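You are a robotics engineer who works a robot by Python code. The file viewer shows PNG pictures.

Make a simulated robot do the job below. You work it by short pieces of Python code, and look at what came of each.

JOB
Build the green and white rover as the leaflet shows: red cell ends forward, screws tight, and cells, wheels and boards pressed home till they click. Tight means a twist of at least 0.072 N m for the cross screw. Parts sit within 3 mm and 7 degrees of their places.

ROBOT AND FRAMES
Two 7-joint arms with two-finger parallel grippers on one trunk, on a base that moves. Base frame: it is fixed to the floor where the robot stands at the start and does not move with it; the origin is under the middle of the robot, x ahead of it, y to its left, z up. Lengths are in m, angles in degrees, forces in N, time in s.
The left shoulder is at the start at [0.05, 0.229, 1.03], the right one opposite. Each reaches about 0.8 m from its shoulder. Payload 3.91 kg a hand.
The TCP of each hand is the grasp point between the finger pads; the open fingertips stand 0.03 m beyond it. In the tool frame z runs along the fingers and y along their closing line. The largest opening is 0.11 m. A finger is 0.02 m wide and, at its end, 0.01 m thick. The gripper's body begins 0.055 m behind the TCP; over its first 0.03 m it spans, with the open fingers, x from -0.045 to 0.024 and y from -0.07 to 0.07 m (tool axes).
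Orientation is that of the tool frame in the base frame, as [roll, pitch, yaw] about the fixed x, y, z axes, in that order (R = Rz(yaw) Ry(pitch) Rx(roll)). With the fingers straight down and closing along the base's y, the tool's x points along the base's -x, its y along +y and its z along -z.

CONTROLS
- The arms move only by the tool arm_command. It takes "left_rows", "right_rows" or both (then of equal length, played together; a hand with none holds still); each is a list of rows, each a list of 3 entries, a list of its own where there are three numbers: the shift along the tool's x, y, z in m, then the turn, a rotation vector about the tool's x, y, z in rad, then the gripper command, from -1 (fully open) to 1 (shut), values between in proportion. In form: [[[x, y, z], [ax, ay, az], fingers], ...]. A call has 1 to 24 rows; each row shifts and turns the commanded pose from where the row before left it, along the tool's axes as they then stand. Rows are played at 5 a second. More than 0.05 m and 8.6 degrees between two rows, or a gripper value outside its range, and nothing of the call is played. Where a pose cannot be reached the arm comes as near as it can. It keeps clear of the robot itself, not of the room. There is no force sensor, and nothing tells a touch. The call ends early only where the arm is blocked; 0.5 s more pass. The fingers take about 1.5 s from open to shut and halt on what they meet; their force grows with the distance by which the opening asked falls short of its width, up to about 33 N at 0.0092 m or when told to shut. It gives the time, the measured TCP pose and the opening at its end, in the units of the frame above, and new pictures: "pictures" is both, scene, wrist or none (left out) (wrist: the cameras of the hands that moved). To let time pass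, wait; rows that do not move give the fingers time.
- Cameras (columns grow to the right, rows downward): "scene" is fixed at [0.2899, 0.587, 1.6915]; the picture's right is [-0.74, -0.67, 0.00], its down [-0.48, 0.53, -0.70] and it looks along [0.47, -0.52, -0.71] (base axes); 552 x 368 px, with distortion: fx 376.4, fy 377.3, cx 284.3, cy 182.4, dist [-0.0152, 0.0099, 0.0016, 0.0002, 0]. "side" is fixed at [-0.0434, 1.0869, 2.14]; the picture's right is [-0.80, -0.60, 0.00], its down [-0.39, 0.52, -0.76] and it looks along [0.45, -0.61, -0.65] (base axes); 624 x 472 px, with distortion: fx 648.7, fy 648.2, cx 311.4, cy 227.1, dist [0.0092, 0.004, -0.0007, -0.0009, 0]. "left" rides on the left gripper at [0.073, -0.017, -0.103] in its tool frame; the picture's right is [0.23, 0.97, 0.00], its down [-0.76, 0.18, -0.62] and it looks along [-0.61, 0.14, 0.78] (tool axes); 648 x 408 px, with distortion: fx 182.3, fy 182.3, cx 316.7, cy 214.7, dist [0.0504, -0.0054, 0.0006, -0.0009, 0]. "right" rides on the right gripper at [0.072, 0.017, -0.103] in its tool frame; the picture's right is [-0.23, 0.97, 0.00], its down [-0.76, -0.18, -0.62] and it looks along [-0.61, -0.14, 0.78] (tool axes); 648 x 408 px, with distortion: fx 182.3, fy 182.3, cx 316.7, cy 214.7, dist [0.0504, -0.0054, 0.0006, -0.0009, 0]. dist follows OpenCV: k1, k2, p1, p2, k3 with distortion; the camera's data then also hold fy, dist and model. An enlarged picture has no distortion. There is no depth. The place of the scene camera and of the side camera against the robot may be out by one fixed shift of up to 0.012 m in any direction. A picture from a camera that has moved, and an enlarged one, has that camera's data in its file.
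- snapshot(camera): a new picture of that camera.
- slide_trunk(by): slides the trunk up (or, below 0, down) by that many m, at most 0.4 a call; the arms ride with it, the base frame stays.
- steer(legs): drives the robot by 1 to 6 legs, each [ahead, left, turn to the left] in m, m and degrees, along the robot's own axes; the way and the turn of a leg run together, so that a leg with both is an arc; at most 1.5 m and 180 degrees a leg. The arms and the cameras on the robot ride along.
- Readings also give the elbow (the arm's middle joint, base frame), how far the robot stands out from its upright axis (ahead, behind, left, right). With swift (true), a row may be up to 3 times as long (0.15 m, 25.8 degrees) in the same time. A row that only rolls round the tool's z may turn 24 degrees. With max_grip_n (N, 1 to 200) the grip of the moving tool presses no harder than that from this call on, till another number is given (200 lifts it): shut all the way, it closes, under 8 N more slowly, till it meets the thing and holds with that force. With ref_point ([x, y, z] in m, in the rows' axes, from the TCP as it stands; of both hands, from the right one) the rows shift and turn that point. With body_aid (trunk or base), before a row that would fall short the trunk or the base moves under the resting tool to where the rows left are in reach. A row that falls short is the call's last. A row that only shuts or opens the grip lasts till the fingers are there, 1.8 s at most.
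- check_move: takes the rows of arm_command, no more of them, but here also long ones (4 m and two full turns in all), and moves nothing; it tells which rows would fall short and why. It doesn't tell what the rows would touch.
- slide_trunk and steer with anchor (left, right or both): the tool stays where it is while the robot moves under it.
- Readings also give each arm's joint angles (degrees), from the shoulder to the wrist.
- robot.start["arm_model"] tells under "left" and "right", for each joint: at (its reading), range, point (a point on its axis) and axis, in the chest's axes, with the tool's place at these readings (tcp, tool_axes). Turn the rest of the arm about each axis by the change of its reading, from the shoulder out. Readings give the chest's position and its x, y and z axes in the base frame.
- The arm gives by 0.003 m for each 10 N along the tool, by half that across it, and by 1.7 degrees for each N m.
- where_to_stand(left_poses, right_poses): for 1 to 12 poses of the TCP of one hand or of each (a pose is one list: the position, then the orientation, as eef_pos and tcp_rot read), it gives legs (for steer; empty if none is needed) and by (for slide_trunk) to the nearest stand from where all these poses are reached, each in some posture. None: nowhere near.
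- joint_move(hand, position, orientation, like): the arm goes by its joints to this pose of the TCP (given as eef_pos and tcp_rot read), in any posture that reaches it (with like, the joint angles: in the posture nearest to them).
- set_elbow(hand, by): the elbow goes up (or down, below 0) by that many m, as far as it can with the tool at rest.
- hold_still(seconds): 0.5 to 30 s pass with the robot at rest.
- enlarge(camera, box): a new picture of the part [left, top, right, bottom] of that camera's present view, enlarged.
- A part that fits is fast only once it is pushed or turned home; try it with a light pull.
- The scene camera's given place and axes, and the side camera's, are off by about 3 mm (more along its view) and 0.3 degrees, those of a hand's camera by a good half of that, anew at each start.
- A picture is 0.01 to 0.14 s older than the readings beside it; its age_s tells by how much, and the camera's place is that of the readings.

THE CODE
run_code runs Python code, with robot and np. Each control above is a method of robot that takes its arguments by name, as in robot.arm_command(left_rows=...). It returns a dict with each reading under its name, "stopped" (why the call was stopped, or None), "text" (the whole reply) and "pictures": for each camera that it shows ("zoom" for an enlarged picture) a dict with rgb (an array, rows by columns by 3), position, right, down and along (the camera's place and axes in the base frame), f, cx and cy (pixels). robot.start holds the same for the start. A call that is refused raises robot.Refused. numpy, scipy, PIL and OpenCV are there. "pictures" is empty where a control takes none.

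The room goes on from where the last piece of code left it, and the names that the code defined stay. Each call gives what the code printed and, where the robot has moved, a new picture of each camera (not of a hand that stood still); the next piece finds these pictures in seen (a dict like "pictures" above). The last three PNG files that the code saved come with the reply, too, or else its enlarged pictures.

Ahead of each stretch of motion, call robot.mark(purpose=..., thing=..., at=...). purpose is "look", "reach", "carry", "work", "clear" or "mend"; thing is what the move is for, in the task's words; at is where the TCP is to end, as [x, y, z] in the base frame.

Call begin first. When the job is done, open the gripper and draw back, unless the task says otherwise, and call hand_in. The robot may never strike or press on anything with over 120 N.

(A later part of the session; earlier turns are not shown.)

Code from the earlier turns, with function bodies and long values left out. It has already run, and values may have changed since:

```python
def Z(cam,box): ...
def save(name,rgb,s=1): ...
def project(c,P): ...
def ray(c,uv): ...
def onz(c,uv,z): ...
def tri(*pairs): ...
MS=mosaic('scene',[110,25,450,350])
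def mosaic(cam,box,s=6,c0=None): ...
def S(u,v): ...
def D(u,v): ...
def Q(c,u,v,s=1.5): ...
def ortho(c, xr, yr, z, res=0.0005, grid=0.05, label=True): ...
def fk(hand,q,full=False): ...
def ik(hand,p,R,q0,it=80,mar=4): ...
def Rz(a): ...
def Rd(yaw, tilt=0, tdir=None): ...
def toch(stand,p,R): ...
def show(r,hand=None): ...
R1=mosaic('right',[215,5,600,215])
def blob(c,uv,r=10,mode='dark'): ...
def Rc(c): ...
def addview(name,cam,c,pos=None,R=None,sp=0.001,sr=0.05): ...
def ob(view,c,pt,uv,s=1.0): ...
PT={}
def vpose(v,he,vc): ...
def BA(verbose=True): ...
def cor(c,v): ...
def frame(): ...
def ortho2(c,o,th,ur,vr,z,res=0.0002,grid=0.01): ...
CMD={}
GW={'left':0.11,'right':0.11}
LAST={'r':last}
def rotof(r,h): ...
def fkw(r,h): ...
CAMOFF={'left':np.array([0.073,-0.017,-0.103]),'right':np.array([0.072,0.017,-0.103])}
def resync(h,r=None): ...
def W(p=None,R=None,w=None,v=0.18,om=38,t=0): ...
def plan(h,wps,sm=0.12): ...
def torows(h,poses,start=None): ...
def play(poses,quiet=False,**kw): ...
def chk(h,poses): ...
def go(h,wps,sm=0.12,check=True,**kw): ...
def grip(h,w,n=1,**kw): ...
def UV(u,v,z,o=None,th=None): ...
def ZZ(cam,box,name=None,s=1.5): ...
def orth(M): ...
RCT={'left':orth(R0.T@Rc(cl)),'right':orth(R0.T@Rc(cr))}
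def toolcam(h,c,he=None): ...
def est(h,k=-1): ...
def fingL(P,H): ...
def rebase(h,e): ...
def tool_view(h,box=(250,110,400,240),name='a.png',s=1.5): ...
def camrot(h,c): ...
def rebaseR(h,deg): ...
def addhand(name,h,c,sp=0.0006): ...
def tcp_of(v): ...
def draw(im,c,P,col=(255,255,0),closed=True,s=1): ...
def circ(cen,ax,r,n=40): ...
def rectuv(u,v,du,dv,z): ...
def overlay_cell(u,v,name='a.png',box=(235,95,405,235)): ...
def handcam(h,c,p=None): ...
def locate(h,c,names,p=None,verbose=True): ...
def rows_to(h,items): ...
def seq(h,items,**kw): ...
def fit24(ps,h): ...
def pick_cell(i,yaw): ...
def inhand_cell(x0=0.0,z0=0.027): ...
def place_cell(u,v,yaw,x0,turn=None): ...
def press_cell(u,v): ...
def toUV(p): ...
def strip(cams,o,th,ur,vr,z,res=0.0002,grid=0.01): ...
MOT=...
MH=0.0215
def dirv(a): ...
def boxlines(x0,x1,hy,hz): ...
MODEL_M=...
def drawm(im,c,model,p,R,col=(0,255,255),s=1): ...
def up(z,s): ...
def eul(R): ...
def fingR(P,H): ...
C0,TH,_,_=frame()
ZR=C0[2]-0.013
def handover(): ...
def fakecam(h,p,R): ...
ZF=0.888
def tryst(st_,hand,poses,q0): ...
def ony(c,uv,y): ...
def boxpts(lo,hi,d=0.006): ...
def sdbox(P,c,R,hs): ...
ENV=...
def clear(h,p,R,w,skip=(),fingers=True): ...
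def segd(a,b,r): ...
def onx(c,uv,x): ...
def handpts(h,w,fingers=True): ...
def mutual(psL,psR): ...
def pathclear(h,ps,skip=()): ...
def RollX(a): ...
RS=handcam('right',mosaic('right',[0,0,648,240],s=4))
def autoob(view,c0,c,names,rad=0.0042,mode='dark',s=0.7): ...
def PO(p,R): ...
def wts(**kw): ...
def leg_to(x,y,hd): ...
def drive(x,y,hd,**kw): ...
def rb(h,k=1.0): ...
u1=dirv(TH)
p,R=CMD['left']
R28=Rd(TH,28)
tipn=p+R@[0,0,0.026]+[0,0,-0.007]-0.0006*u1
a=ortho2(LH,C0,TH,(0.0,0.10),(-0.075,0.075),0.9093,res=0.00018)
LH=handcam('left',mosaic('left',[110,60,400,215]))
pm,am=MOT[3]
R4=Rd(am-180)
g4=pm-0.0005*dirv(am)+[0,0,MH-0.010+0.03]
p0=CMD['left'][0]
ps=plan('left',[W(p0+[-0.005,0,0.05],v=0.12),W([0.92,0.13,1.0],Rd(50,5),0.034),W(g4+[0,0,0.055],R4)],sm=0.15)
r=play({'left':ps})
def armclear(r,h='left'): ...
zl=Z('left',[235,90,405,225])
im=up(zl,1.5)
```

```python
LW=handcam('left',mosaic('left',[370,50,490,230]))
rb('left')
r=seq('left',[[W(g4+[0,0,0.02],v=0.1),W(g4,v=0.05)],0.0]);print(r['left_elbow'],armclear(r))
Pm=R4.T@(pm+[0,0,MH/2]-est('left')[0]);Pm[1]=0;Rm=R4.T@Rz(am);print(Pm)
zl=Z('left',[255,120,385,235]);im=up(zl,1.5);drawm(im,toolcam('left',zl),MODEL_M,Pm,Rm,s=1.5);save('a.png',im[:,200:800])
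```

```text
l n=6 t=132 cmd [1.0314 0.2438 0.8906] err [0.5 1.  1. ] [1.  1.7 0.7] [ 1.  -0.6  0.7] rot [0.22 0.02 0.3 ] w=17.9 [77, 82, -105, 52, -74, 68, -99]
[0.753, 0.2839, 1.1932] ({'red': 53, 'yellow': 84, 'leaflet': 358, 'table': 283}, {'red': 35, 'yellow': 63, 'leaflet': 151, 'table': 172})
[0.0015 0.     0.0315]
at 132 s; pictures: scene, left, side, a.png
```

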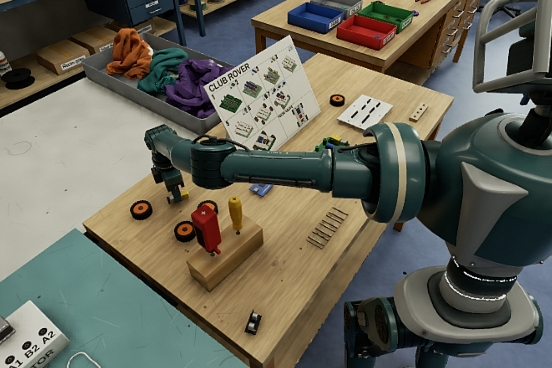

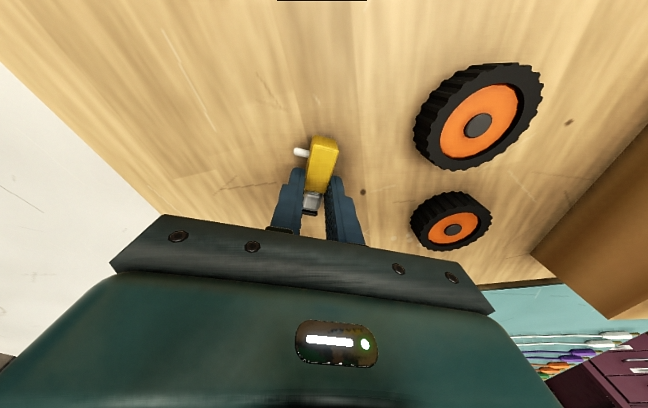

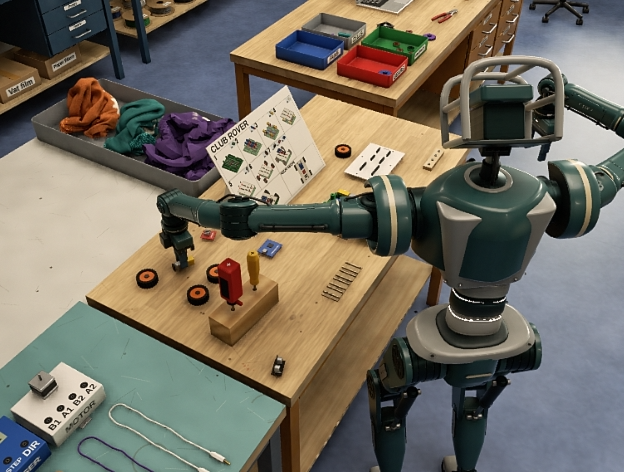

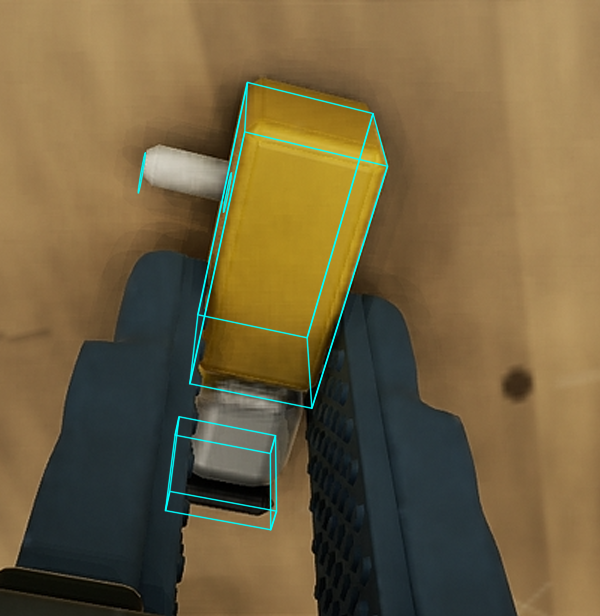

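```python
Pm=np.array([0.0023,0,0.0313]);Rp=Rd(TH);seat=UV(-0.053,-0.0535,ZF+MH/2)-Rp@Pm
robot.mark(purpose="carry",thing="motor",at=seat.tolist())
p0=CMD['left'][0]
ps=plan('left',[W(p0+[-0.005,-0.005,0.06],v=0.12),W([0.88,0.03,1.0],Rd(35),v=0.22),W(seat+[0.01,0.02,0.06],Rp,v=0.22),W(seat+[0,0,0.026],v=0.08)],sm=0.15)
print(len(ps),pathclear('left',ps),chk('left',ps))
r=play({'left':ps})
zl=Z('left',[245,75,445,235]);pl=locate('left',zl,['postFM','postFP'])
im=up(zl,1.8);drawm(im,toolcam('left',zl),MODEL_M,Pm,Rm,s=1.8);c=handcam('left',zl,pl)
draw(im,c,rectuv(-0.053,-0.0535,0.034,0.0128,C0[2]-0.014),(255,255,0),s=1.8);save('a.png',im)
```

```text
21 {'leaflet': 73, 'red': 173, 'yellow': 135, 'block': 135, 'table': 16, 'rover': 10} every row is in reach
l n=21 t=136 cmd [ 0.7027 -0.2584  0.956 ] err [1.5 1.2 1.3] [0.4 1.4 0.2] [2.  1.2 0.6] rot [-0.01  0.1   0.38] w=17.9 [86, 33, -96, 99, -95, 82, -62]
locate n=2 tcp [ 0.7034 -0.2578  0.9567] -cmd [0.6 0.6 0.6] res 0.2
at 136 s; pictures: scene, left, side, a.png
```

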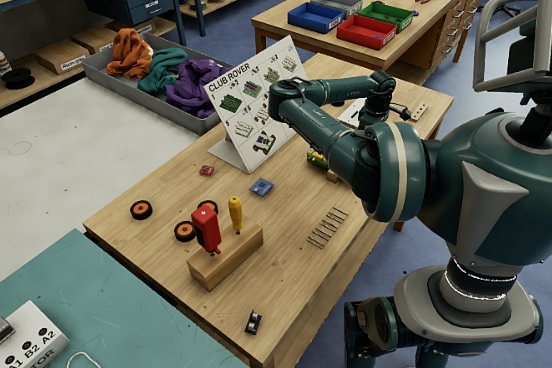

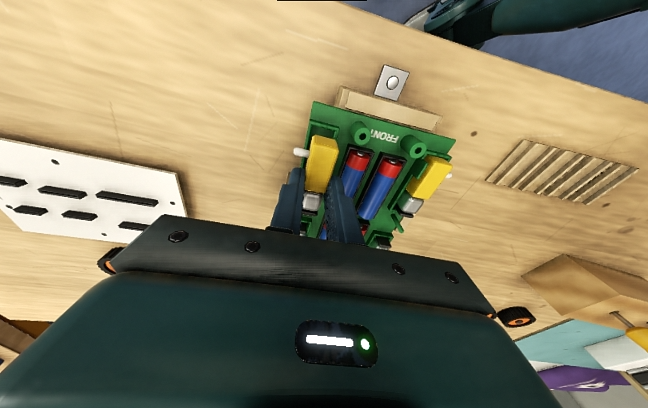

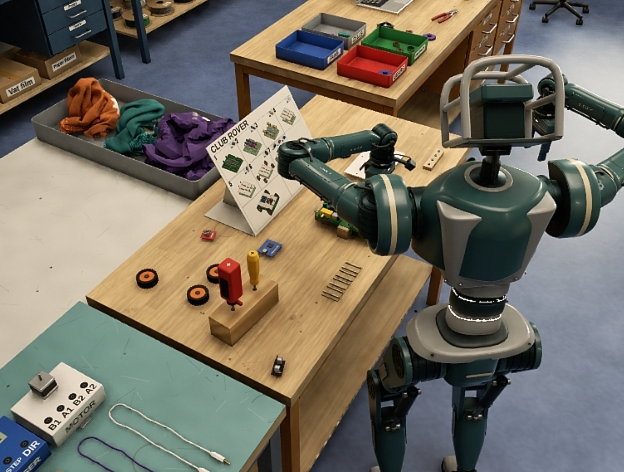

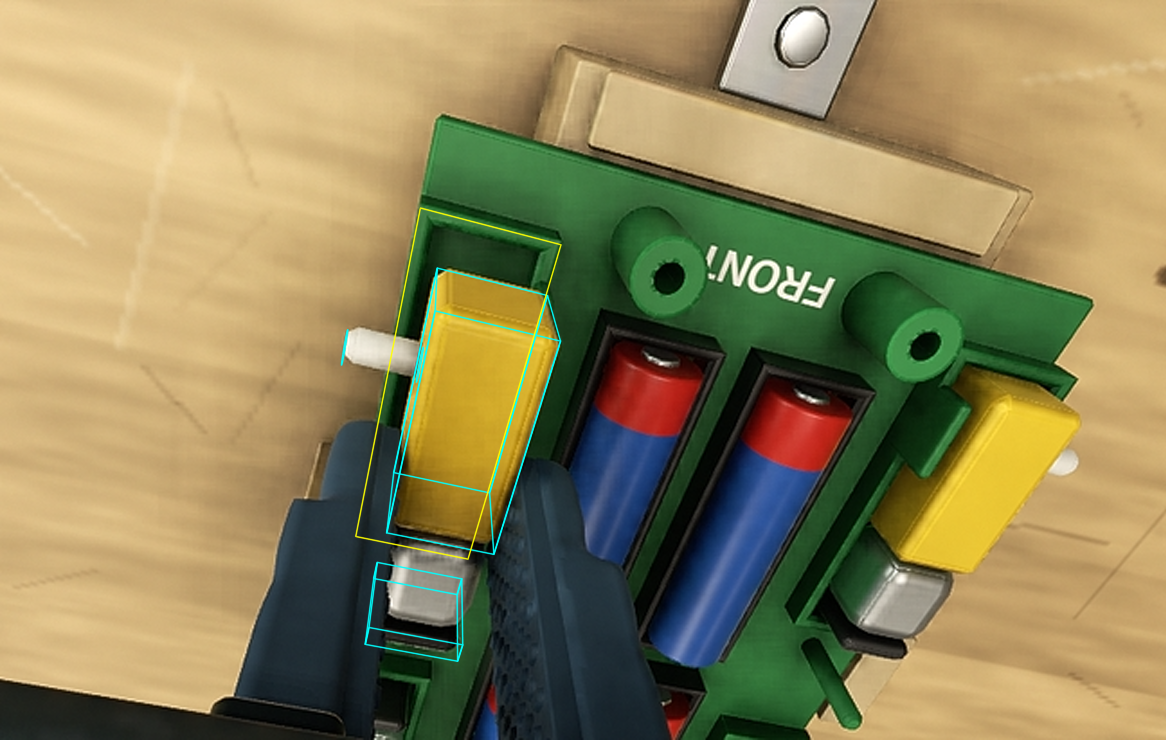

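```python
rebase('left',[0.0007,0.0007,0.0006]);rebaseR('left',[0,0,0.25])
r=go('left',[W(seat+[0,0,0.013],Rp,v=0.04),W(seat+[0,0,-0.0015],v=0.02)],sm=0.08,check=False)
zl=Z('left',[245,75,445,235]);pl=locate('left',zl,['postFM','postFP']);print('above seat',(pl-seat)*1e3)
save('a.png',ortho2(handcam('left',zl,pl),C0,TH,(-0.10,0.0),(-0.075,0.075),0.9093,res=0.00018))
```

```text
l n=7 t=138 cmd [ 0.7027 -0.2584  0.9286] err [-0.3  1.5  2.2] [0.1 1.2 0.5] [ 2.2 -0.1  0.6] rot [ 0.01 -0.1  -0.12] w=17.9 [83, 33, -98, 98, -97, 80, -62]
locate n=2 tcp [ 0.7032 -0.2583  0.9298] -cmd [0.5 0.1 1.3] res 0.2
above seat [ 0.4802  0.0991 -0.2061]
at 138 s; pictures: scene, left, side, a.png
```

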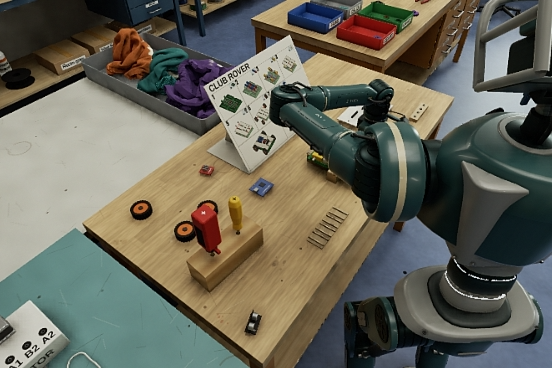

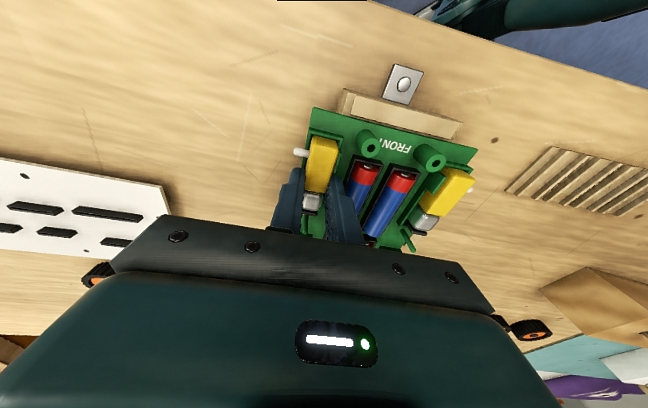

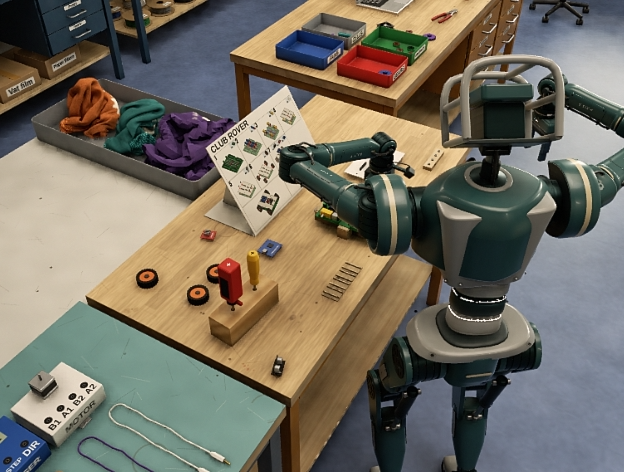

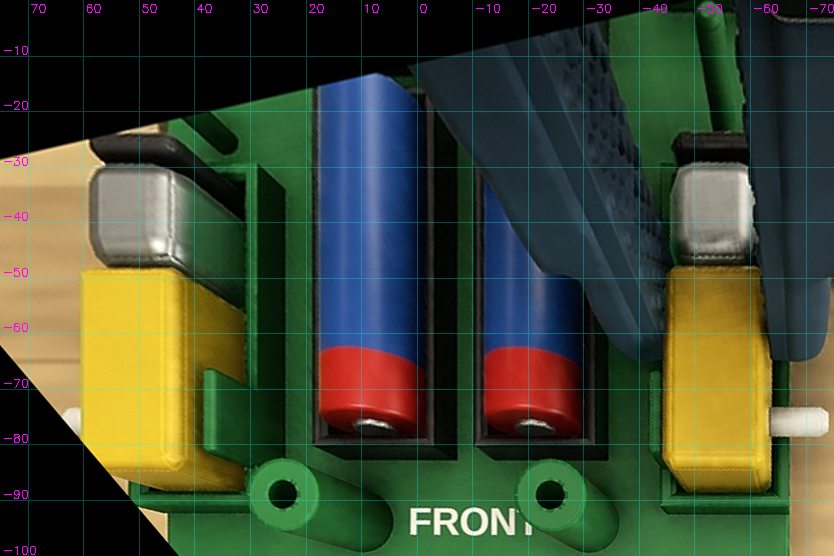

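```python
rebase('left',[0.0005,0.0001,0])
def pull_cell(u,v,first=False):
    p=UV(u,v,ZR+0.0308);p0=CMD['left'][0]
    robot.mark(purpose="work",thing="cell",at=p.tolist())
    it=[0.024,[W([p0[0],p0[1],0.946],v=0.08),W([p[0],p[1],0.946],Rd(TH),0.0225,v=0.12),W(p,v=0.04)]]
    r=seq('left',it,quiet=True)
    z=Z('left',[225,70,415,235]);pl=locate('left',z,['postFM','postFP'] if u<0 else ['postBM','postBP'])
    r=seq('left',[0.0],max_grip_n=3,quiet=True);w0=r['left_width']
    r=seq('left',[[W(p+[0,0,0.005],v=0.012)]],quiet=True);print('width',w0,'->',r['left_width'],'dz',((est('left')[0]-p)*1e3).round(1))
    z2=Z('left',[225,70,415,235]);save('a.png',np.concatenate([z['rgb'][:,130:520],z2['rgb'][:,130:520]],1),1.4)
pull_cell(-0.0405,-0.016)
```

```text
locate n=2 tcp [ 0.7085 -0.2215  0.9283] -cmd [-0.3 -1.5  1. ] res 1.2
width 0.0177 -> 0.006 dz [-0.6 -0.5  8. ]
at 142 s; pictures: scene, left, side, a.png
```

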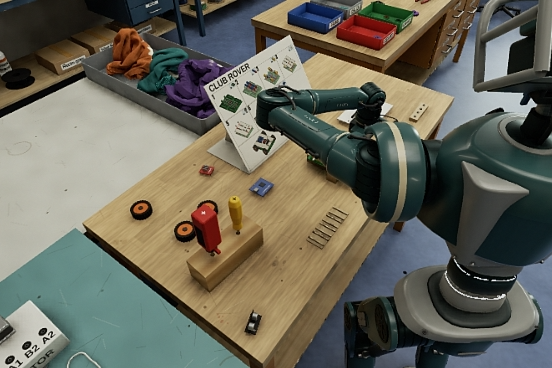

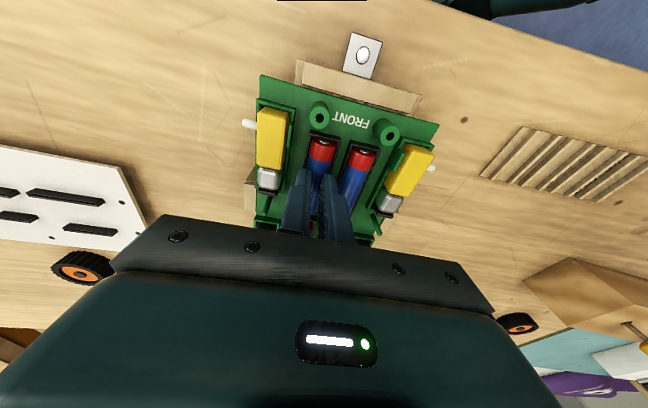

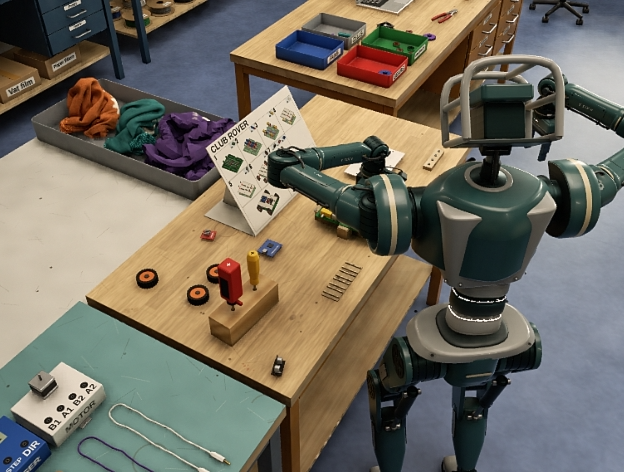

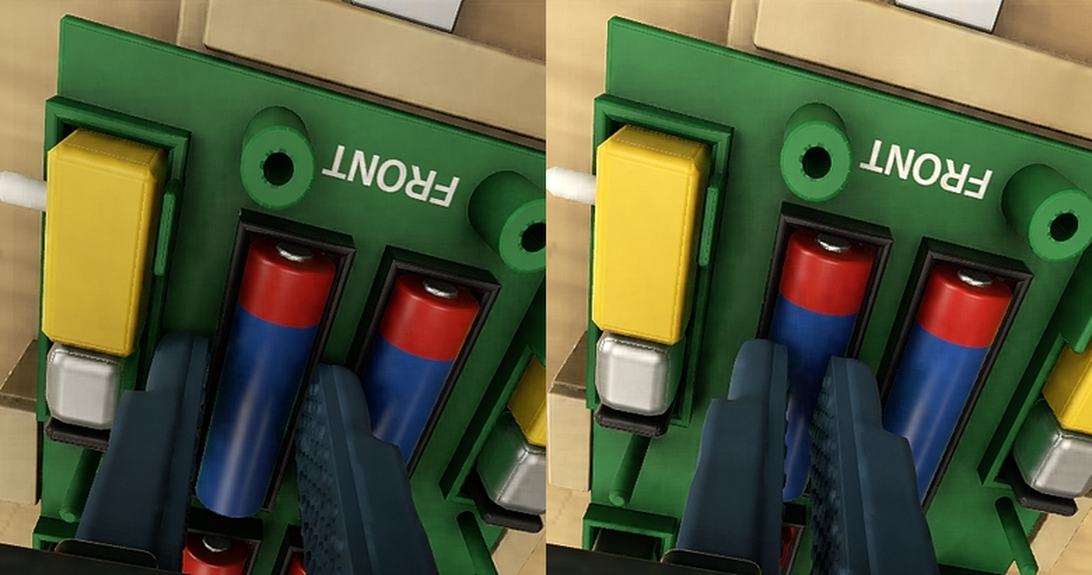

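```python
def pull_cell(u,v):
    p=UV(u,v,ZR+0.0305);p0=CMD['left'][0]
    robot.mark(purpose="work",thing="cell",at=p.tolist())
    r=seq('left',[[W([p0[0],p0[1],0.944],w=0.0225,v=0.06),W([p[0],p[1],0.944],v=0.12),W(p+[0,0,0.012],t=0.1),W(p,v=0.04)],0.0],max_grip_n=3,quiet=True);w0=r['left_width'];d0=est('left')[0]-p
    r=seq('left',[[W(p+[0,0,0.0045],v=0.012)]],quiet=True);print('width',w0,'->',r['left_width'],'dz',(d0*1e3).round(1),((est('left')[0]-p)*1e3).round(1))
    z2=Z('left',[225,90,415,235]);return z2
rebase('left',[-0.0003,-0.0007,0.0005])
z2=pull_cell(-0.0405,0.016);save('a.png',z2['rgb'],1.2)
```

```text
width 0.0176 -> 0.0166 dz [-0.7 -0.5  0.1] [-0.   0.6  3. ]
at 145 s; pictures: scene, left, side, a.png
```

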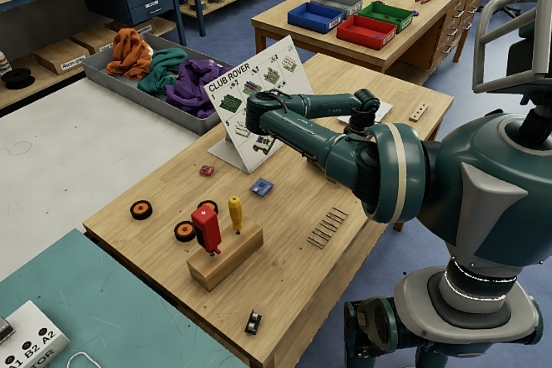

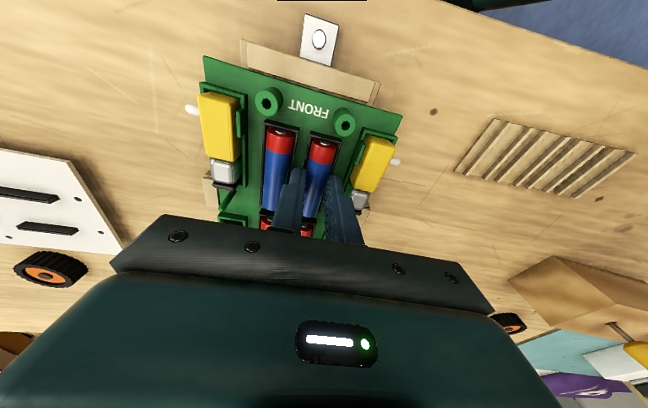

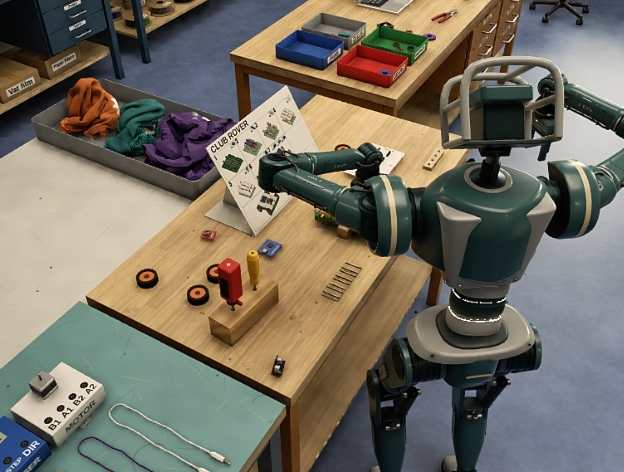

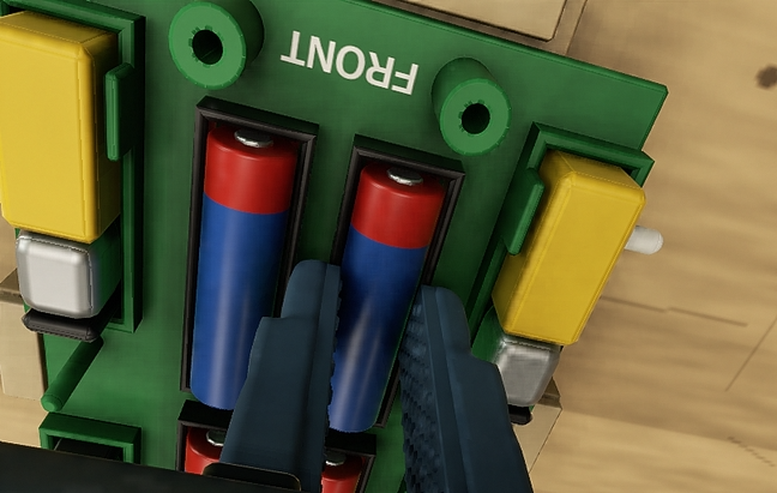

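```python
za=pull_cell(0.0405,0.016);ca=handcam('left',za)
zb=pull_cell(0.0405,-0.016);cb=handcam('left',zb)
save('a.png',np.concatenate([ortho2(c,C0,TH,(-0.01,0.085),(-0.04,0.04),0.9,res=0.00018) for c in(ca,cb)],1))
```

```text
width 0.0176 -> 0.0177 dz [ 1.1 -0.1  0.3] [0.6 0.5 0.2]
width 0.0177 -> 0.011 dz [ 0.6 -0.2  0.2] [-0.2  0.2  6.8]
at 153 s; pictures: scene, left, side, a.png
```

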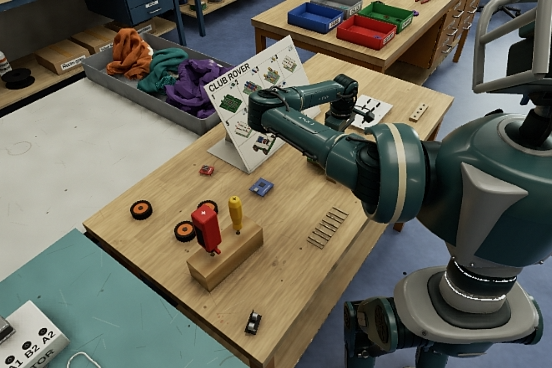

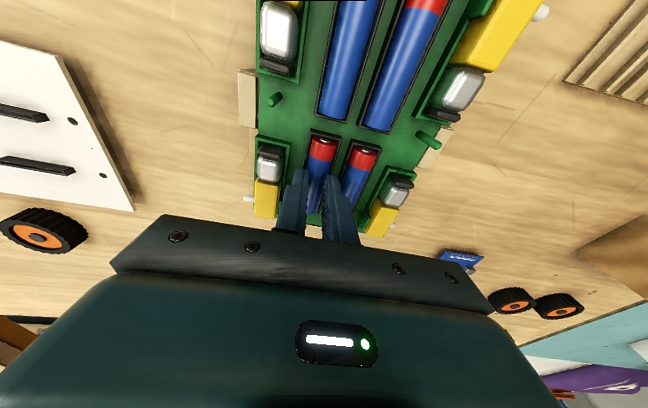

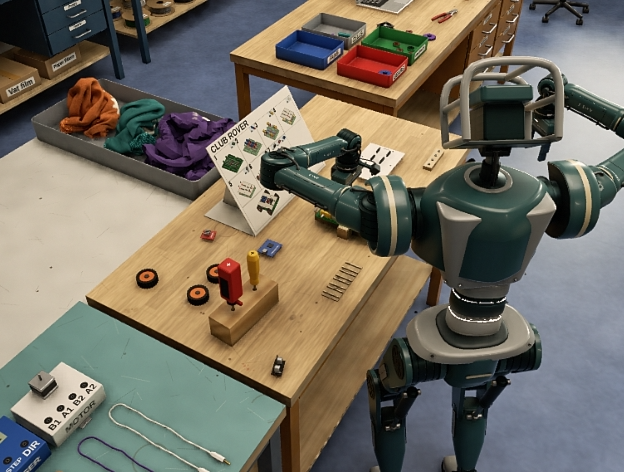

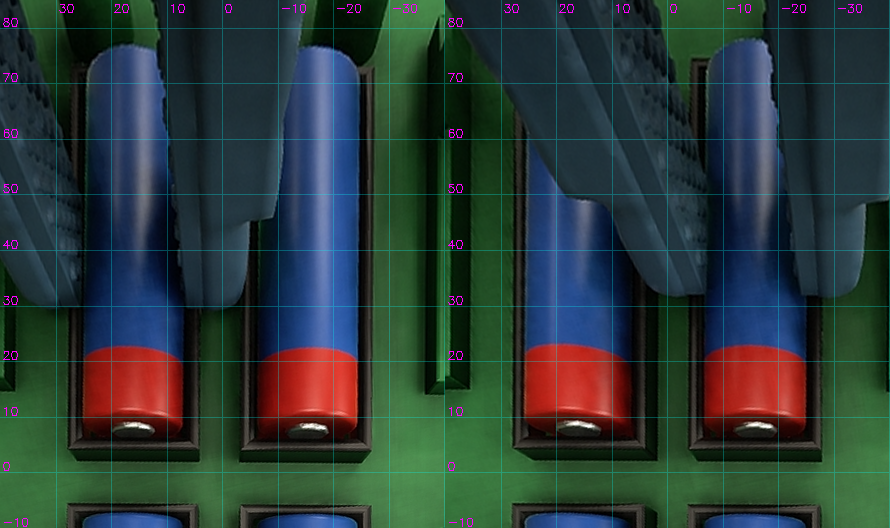

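```python
robot.mark(purpose="clear",thing="cell",at=[0.837,-0.062,1.15])
p0=CMD['left'][0]
r=seq('left',[[W(p0+[0,0,0.012],w=0.022,v=0.04),W(p0+[0,0,0.05],v=0.15),W([0.837,-0.062,1.15],Rd(-45),0.07)]],max_grip_n=200)
robot.mark(purpose="reach",thing="deck",at=[0.857,-0.507,0.897])
r=drive(0.325,-0.20,0)
```

```text
l n=11 t=156 cmd [ 0.837 -0.062  1.15 ] err [-1.3 -1.3 -0.1] [-0.9 -0.2  0.7] [0.6 0.7 0.9] rot [-0.35  0.07 -0.2 ] w=70.3 [106, 69, -85, 106, -79, 107, -142]
None [0.3258, -0.2028, -0.9] [0.328, -0.2023, 1.2135] [0.7427, 0.1418, 1.1509] [0.7634, -0.54, 1.0897] [0.5103, 0.3072, 1.2496]
at 158 s; pictures: scene, right, left, side
```

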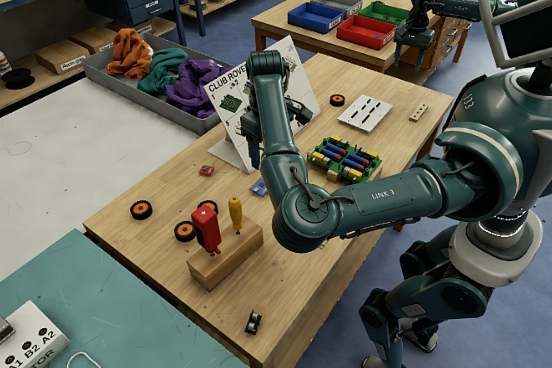

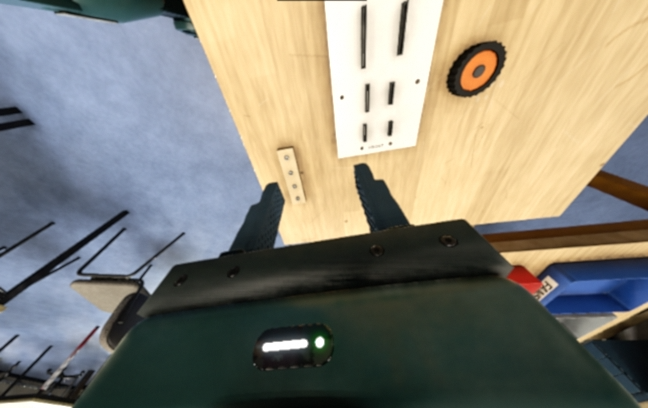

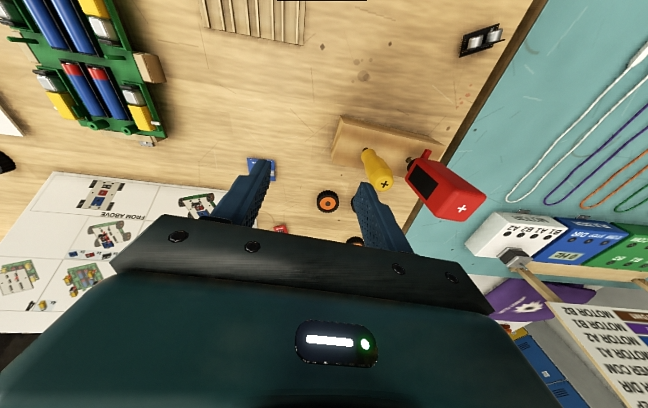

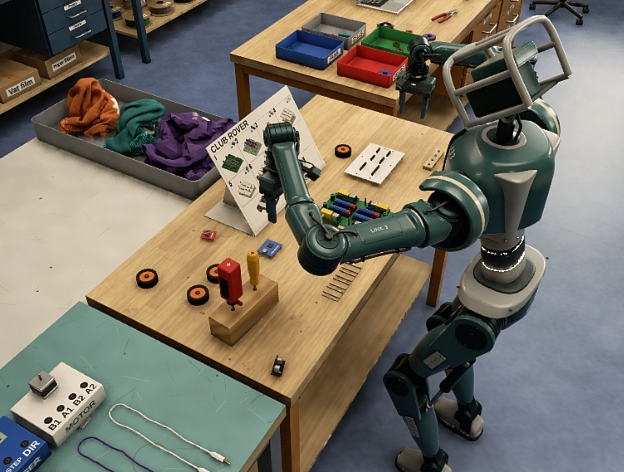

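```python
def est_now(h,c):
    r=LAST['r'];R=orth(Rc(c)@RCT[h].T);return (np.array(r[h+'_eef_pos'])+fkw(r,h)[0]+c['position']-R@CAMOFF[h])/3
R3v=mosaic('right',[270,0,520,210]);p=est_now('right',R3v);addview('R3','right',R3v,pos=p+orth(Rc(R3v)@RCT['right'].T)@CAMOFF['right'],sp=0.0007,sr=0.07)
c=handcam('right',R3v,p);autoob('R3',R3v,c,['dh2','dh3','dh4','dh5'])
BA();C0,TH,_,_=frame();ZR=C0[2]-0.013;ZT=PT['dot'][2];print(frame(),ZT)
def deckframe():
    B=(PT['dh0']+PT['dh1'])/2;F=(PT['dh2']+PT['dh3'])/2;return (F+B)/2,np.degrees(np.arctan2(*(B-F)[1::-1])),np.linalg.norm(B-F)
D0,DTH,_=deckframe();print(deckframe(),[ (Rz(DTH).T@(PT[n]-D0)*1e3).round(1) for n in('dh0','dh1','dh2','dh3','dh4','dh5')])
cR3=cor(R3v,'R3');cR1=cor(R1,'R1');cS=cor(MS,'S')
save('a.png',np.concatenate([ortho2(c,D0,DTH,(-0.105,0.105),(-0.04,0.04),D0[2]+0.0085,res=0.0002) for c in(cR3,cR1,RS,cS)],1))
```

```text
dh2 [-0.3  0.1] 16
dh3 [ 0.1 -0.5] 17
dh4 [-1.2 -1.4] 22
dh5 [-0.2 -1.5] 23
rms 0.53 bad [('R0', 'dot2', [-5.4, 3.5])]
scene [-6.3  4.1  3.8] [-0.16  0.1   0.12]
side [-5.3  3.6  3.5] [-0.02  0.29  0.26]
left [0.9 2.  1.3] [ 0.17  0.18 -0.04]
right [-0.1 -0.4 -0.2] [-0.19 -0.07  0.06]
L0 [-0.6  0.1 -0.1] [0.   0.01 0.  ]
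R0 [ 1.8 -0.9  0.7] [-0.02 -0.04 -0.01]
L1 [-1.   0.   0.4] [0.   0.02 0.05]
R1 [0.2 0.5 0.6] [ 0.01  0.   -0.  ]
L2 [-0.   0.1 -0.2] [-0.   -0.   -0.04]
L3 [ 0.6 -0.5  0.1] [-0.02 -0.01  0.  ]
L4 [-0.6  0.2  0.1] [0.   0.02 0.01]
R2 [-0.2  0.5 -0.6] [ 0.04  0.01 -0.01]
R3 [ 0.3 -0.3  0.1] [-0.02 -0.01  0.01]
(array([ 0.7474, -0.1998,  0.9097]), np.float64(6.220795547180964), np.float64(0.17812745501199279), np.float64(0.04804975233512959)) 0.8491285198917466
(array([ 0.8546, -0.4902,  0.867 ]), np.float64(96.24204620448542), np.float64(0.17830761121053226)) [array([89.1, 24. ,  0. ]), array([ 89.2, -24. ,   0.1]), array([-89.2,  24.2,  -0.1]), array([-89.1, -24.2,  -0. ]), array([-8.8, 53.2,  0.2]), array([ -8.8, -53. ,   0.1])]
at 158 s; pictures: a.png
```

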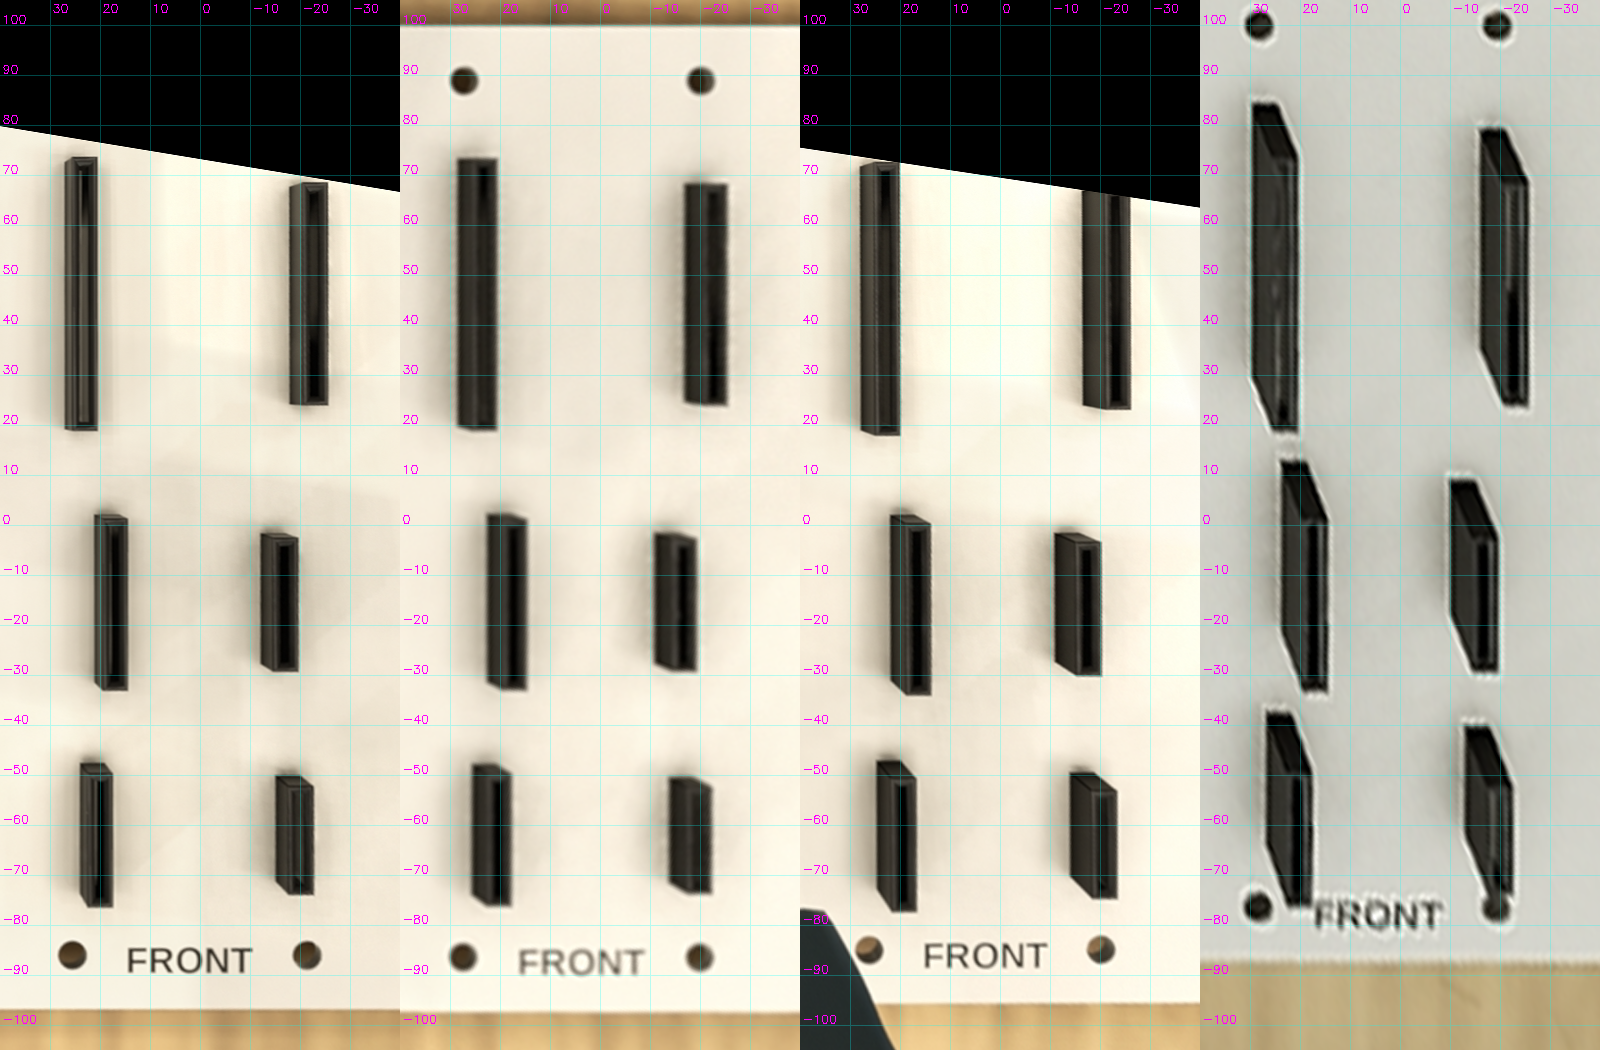

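```python
CMD['right']=(tcp_of('R3')[0],tcp_of('R3')[1])
Rg=Rd(DTH-180);gd=UV(-0.012,0,D0[2]+0.0025+0.03,D0,DTH)
ps=plan('right',[W(gd+[0,0,0.05],Rg,0.054),W(gd,v=0.06)],sm=0.15)
print(len(ps),pathclear('right',ps),chk('right',ps))
r=play({'right':ps})
zr=mosaic('right',[200,0,480,235],s=4);c=handcam('right',zr);im=zr['rgb'].copy()
for n in('dh0','dh1','dh4','dh5'): draw(im,c,circ(PT[n],[0,0,1],0.0028),(255,0,0))
save('a.png',im)
```

```text
12 {'leaflet': 132, 'red': 703, 'yellow': 628, 'block': 591, 'table': 21, 'rover': 160} every row is in reach
r n=12 t=161 cmd [ 0.8559 -0.5021  0.8995] err [ 1.5 -0.2 -0.4] [ 1.6 -0.6  0.4] [ 0.3  0.4 -1.6] rot [-0.2  -0.02  0.46] w=54.0 [82, 45, -100, 77, -92, 73, -64]
at 161 s; pictures: scene, right, side, a.png
```

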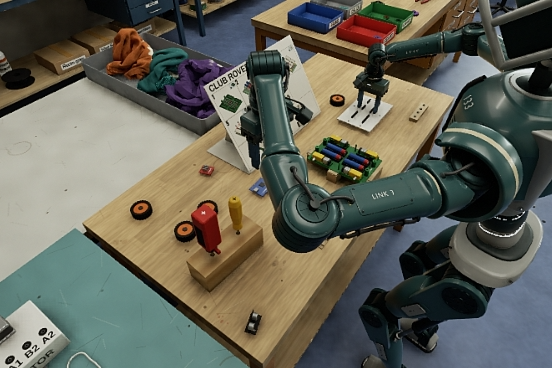

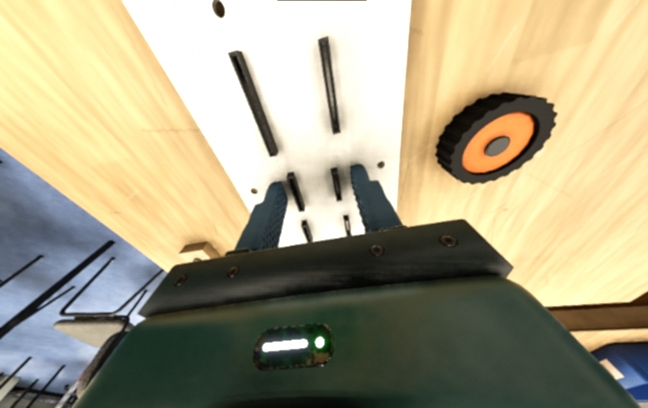

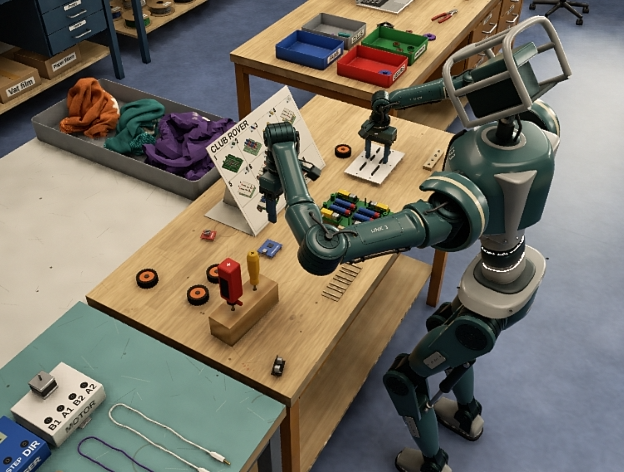

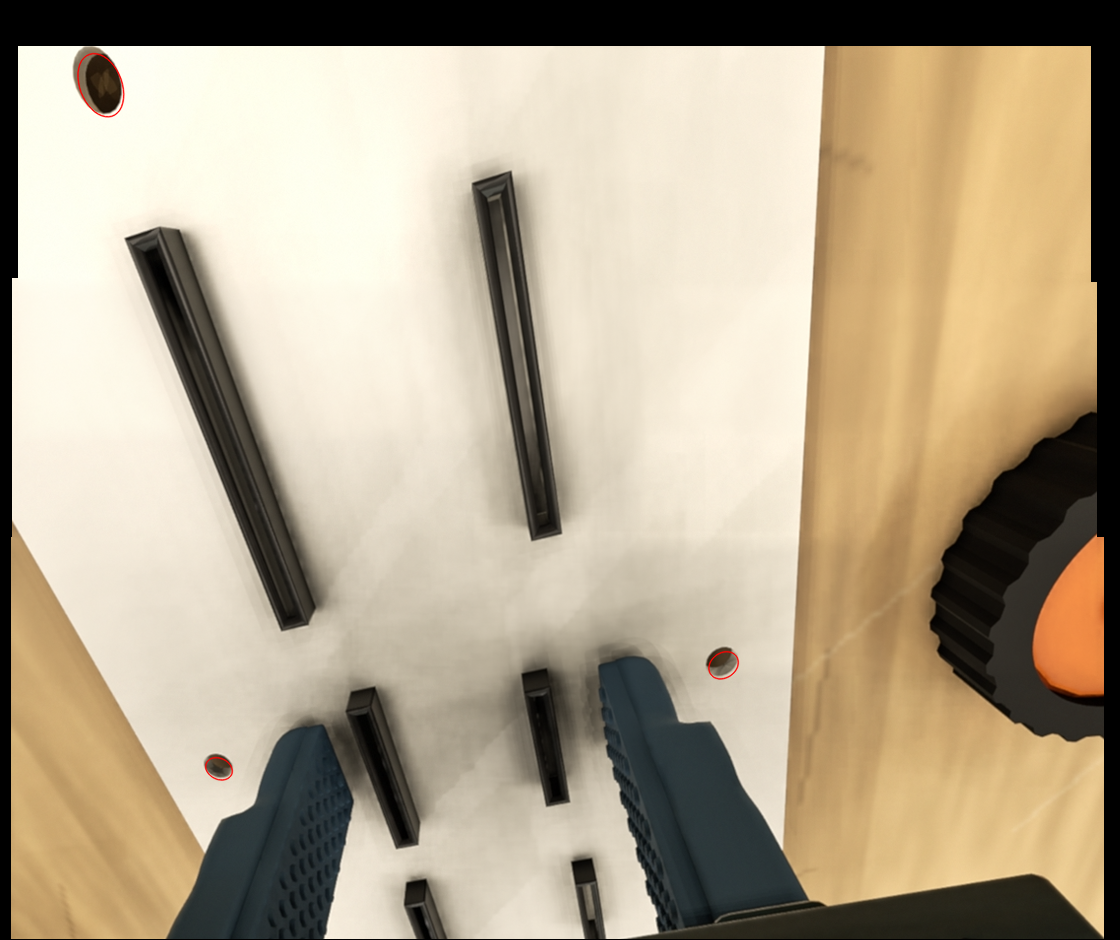

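```python
rb('right');rebaseR('right',[-0.1,0,0.3])
Rp=Rd(TH-180);ZD=C0[2]+0.003
seatD=UV(-0.012,0,ZD+0.0015+0.03)
robot.mark(purpose="carry",thing="deck",at=seatD.tolist())
p0=CMD['right'][0]
ps=rows_to('right',[0.0]);GW['right']=0.0
ps+=plan('right',[W(p0+[0,0,0.03],v=0.08),W(p0+[-0.03,0.05,0.085],Rd(DTH-180-15),v=0.14),W(seatD+[0,-0.01,0.045],Rp,v=0.14,om=36),W(seatD+[0,0,0.016],v=0.06)],sm=0.15)
print(len(ps),pathclear('right',ps),chk('right',ps))
DK=boxpts([-0.088,-0.066,0.0315],[0.112,0.066,0.0345],0.01)
print([round(sdbox(p+DK@R.T,*ENV['leaflet']).min()*1e3) for p,R,w in ps]);print([round(sdbox(p+DK@R.T,*ENV['rover']).min()*1e3) for p,R,w in ps])
r=play({'right':ps})
zr=mosaic('right',[200,0,480,235],s=4);save('a.png',zr['rgb'])
```

```text
22 {'leaflet': 143, 'red': 443, 'yellow': 367, 'block': 344, 'table': 20, 'rover': 14} every row is in reach
[76, 77, 79, 85, 93, 101, 108, 109, 107, 106, 107, 109, 112, 117, 124, 133, 143, 151, 151, 145, 142, 141]
[135, 135, 135, 131, 115, 95, 76, 57, 41, 35, 35, 36, 36, 37, 37, 38, 38, 36, 29, 19, 12, 10]
r n=22 t=166 cmd [ 0.7354 -0.2011  0.9602] err [2.1 1.6 2.1] [3.7 0.8 1.3] [ 0.8 -0.4  1.5] rot [ 0.3   0.03 -0.22] w=38.7 [87, 14, -98, 97, -94, 81, 77]
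at 166 s; pictures: scene, right, side, a.png
```

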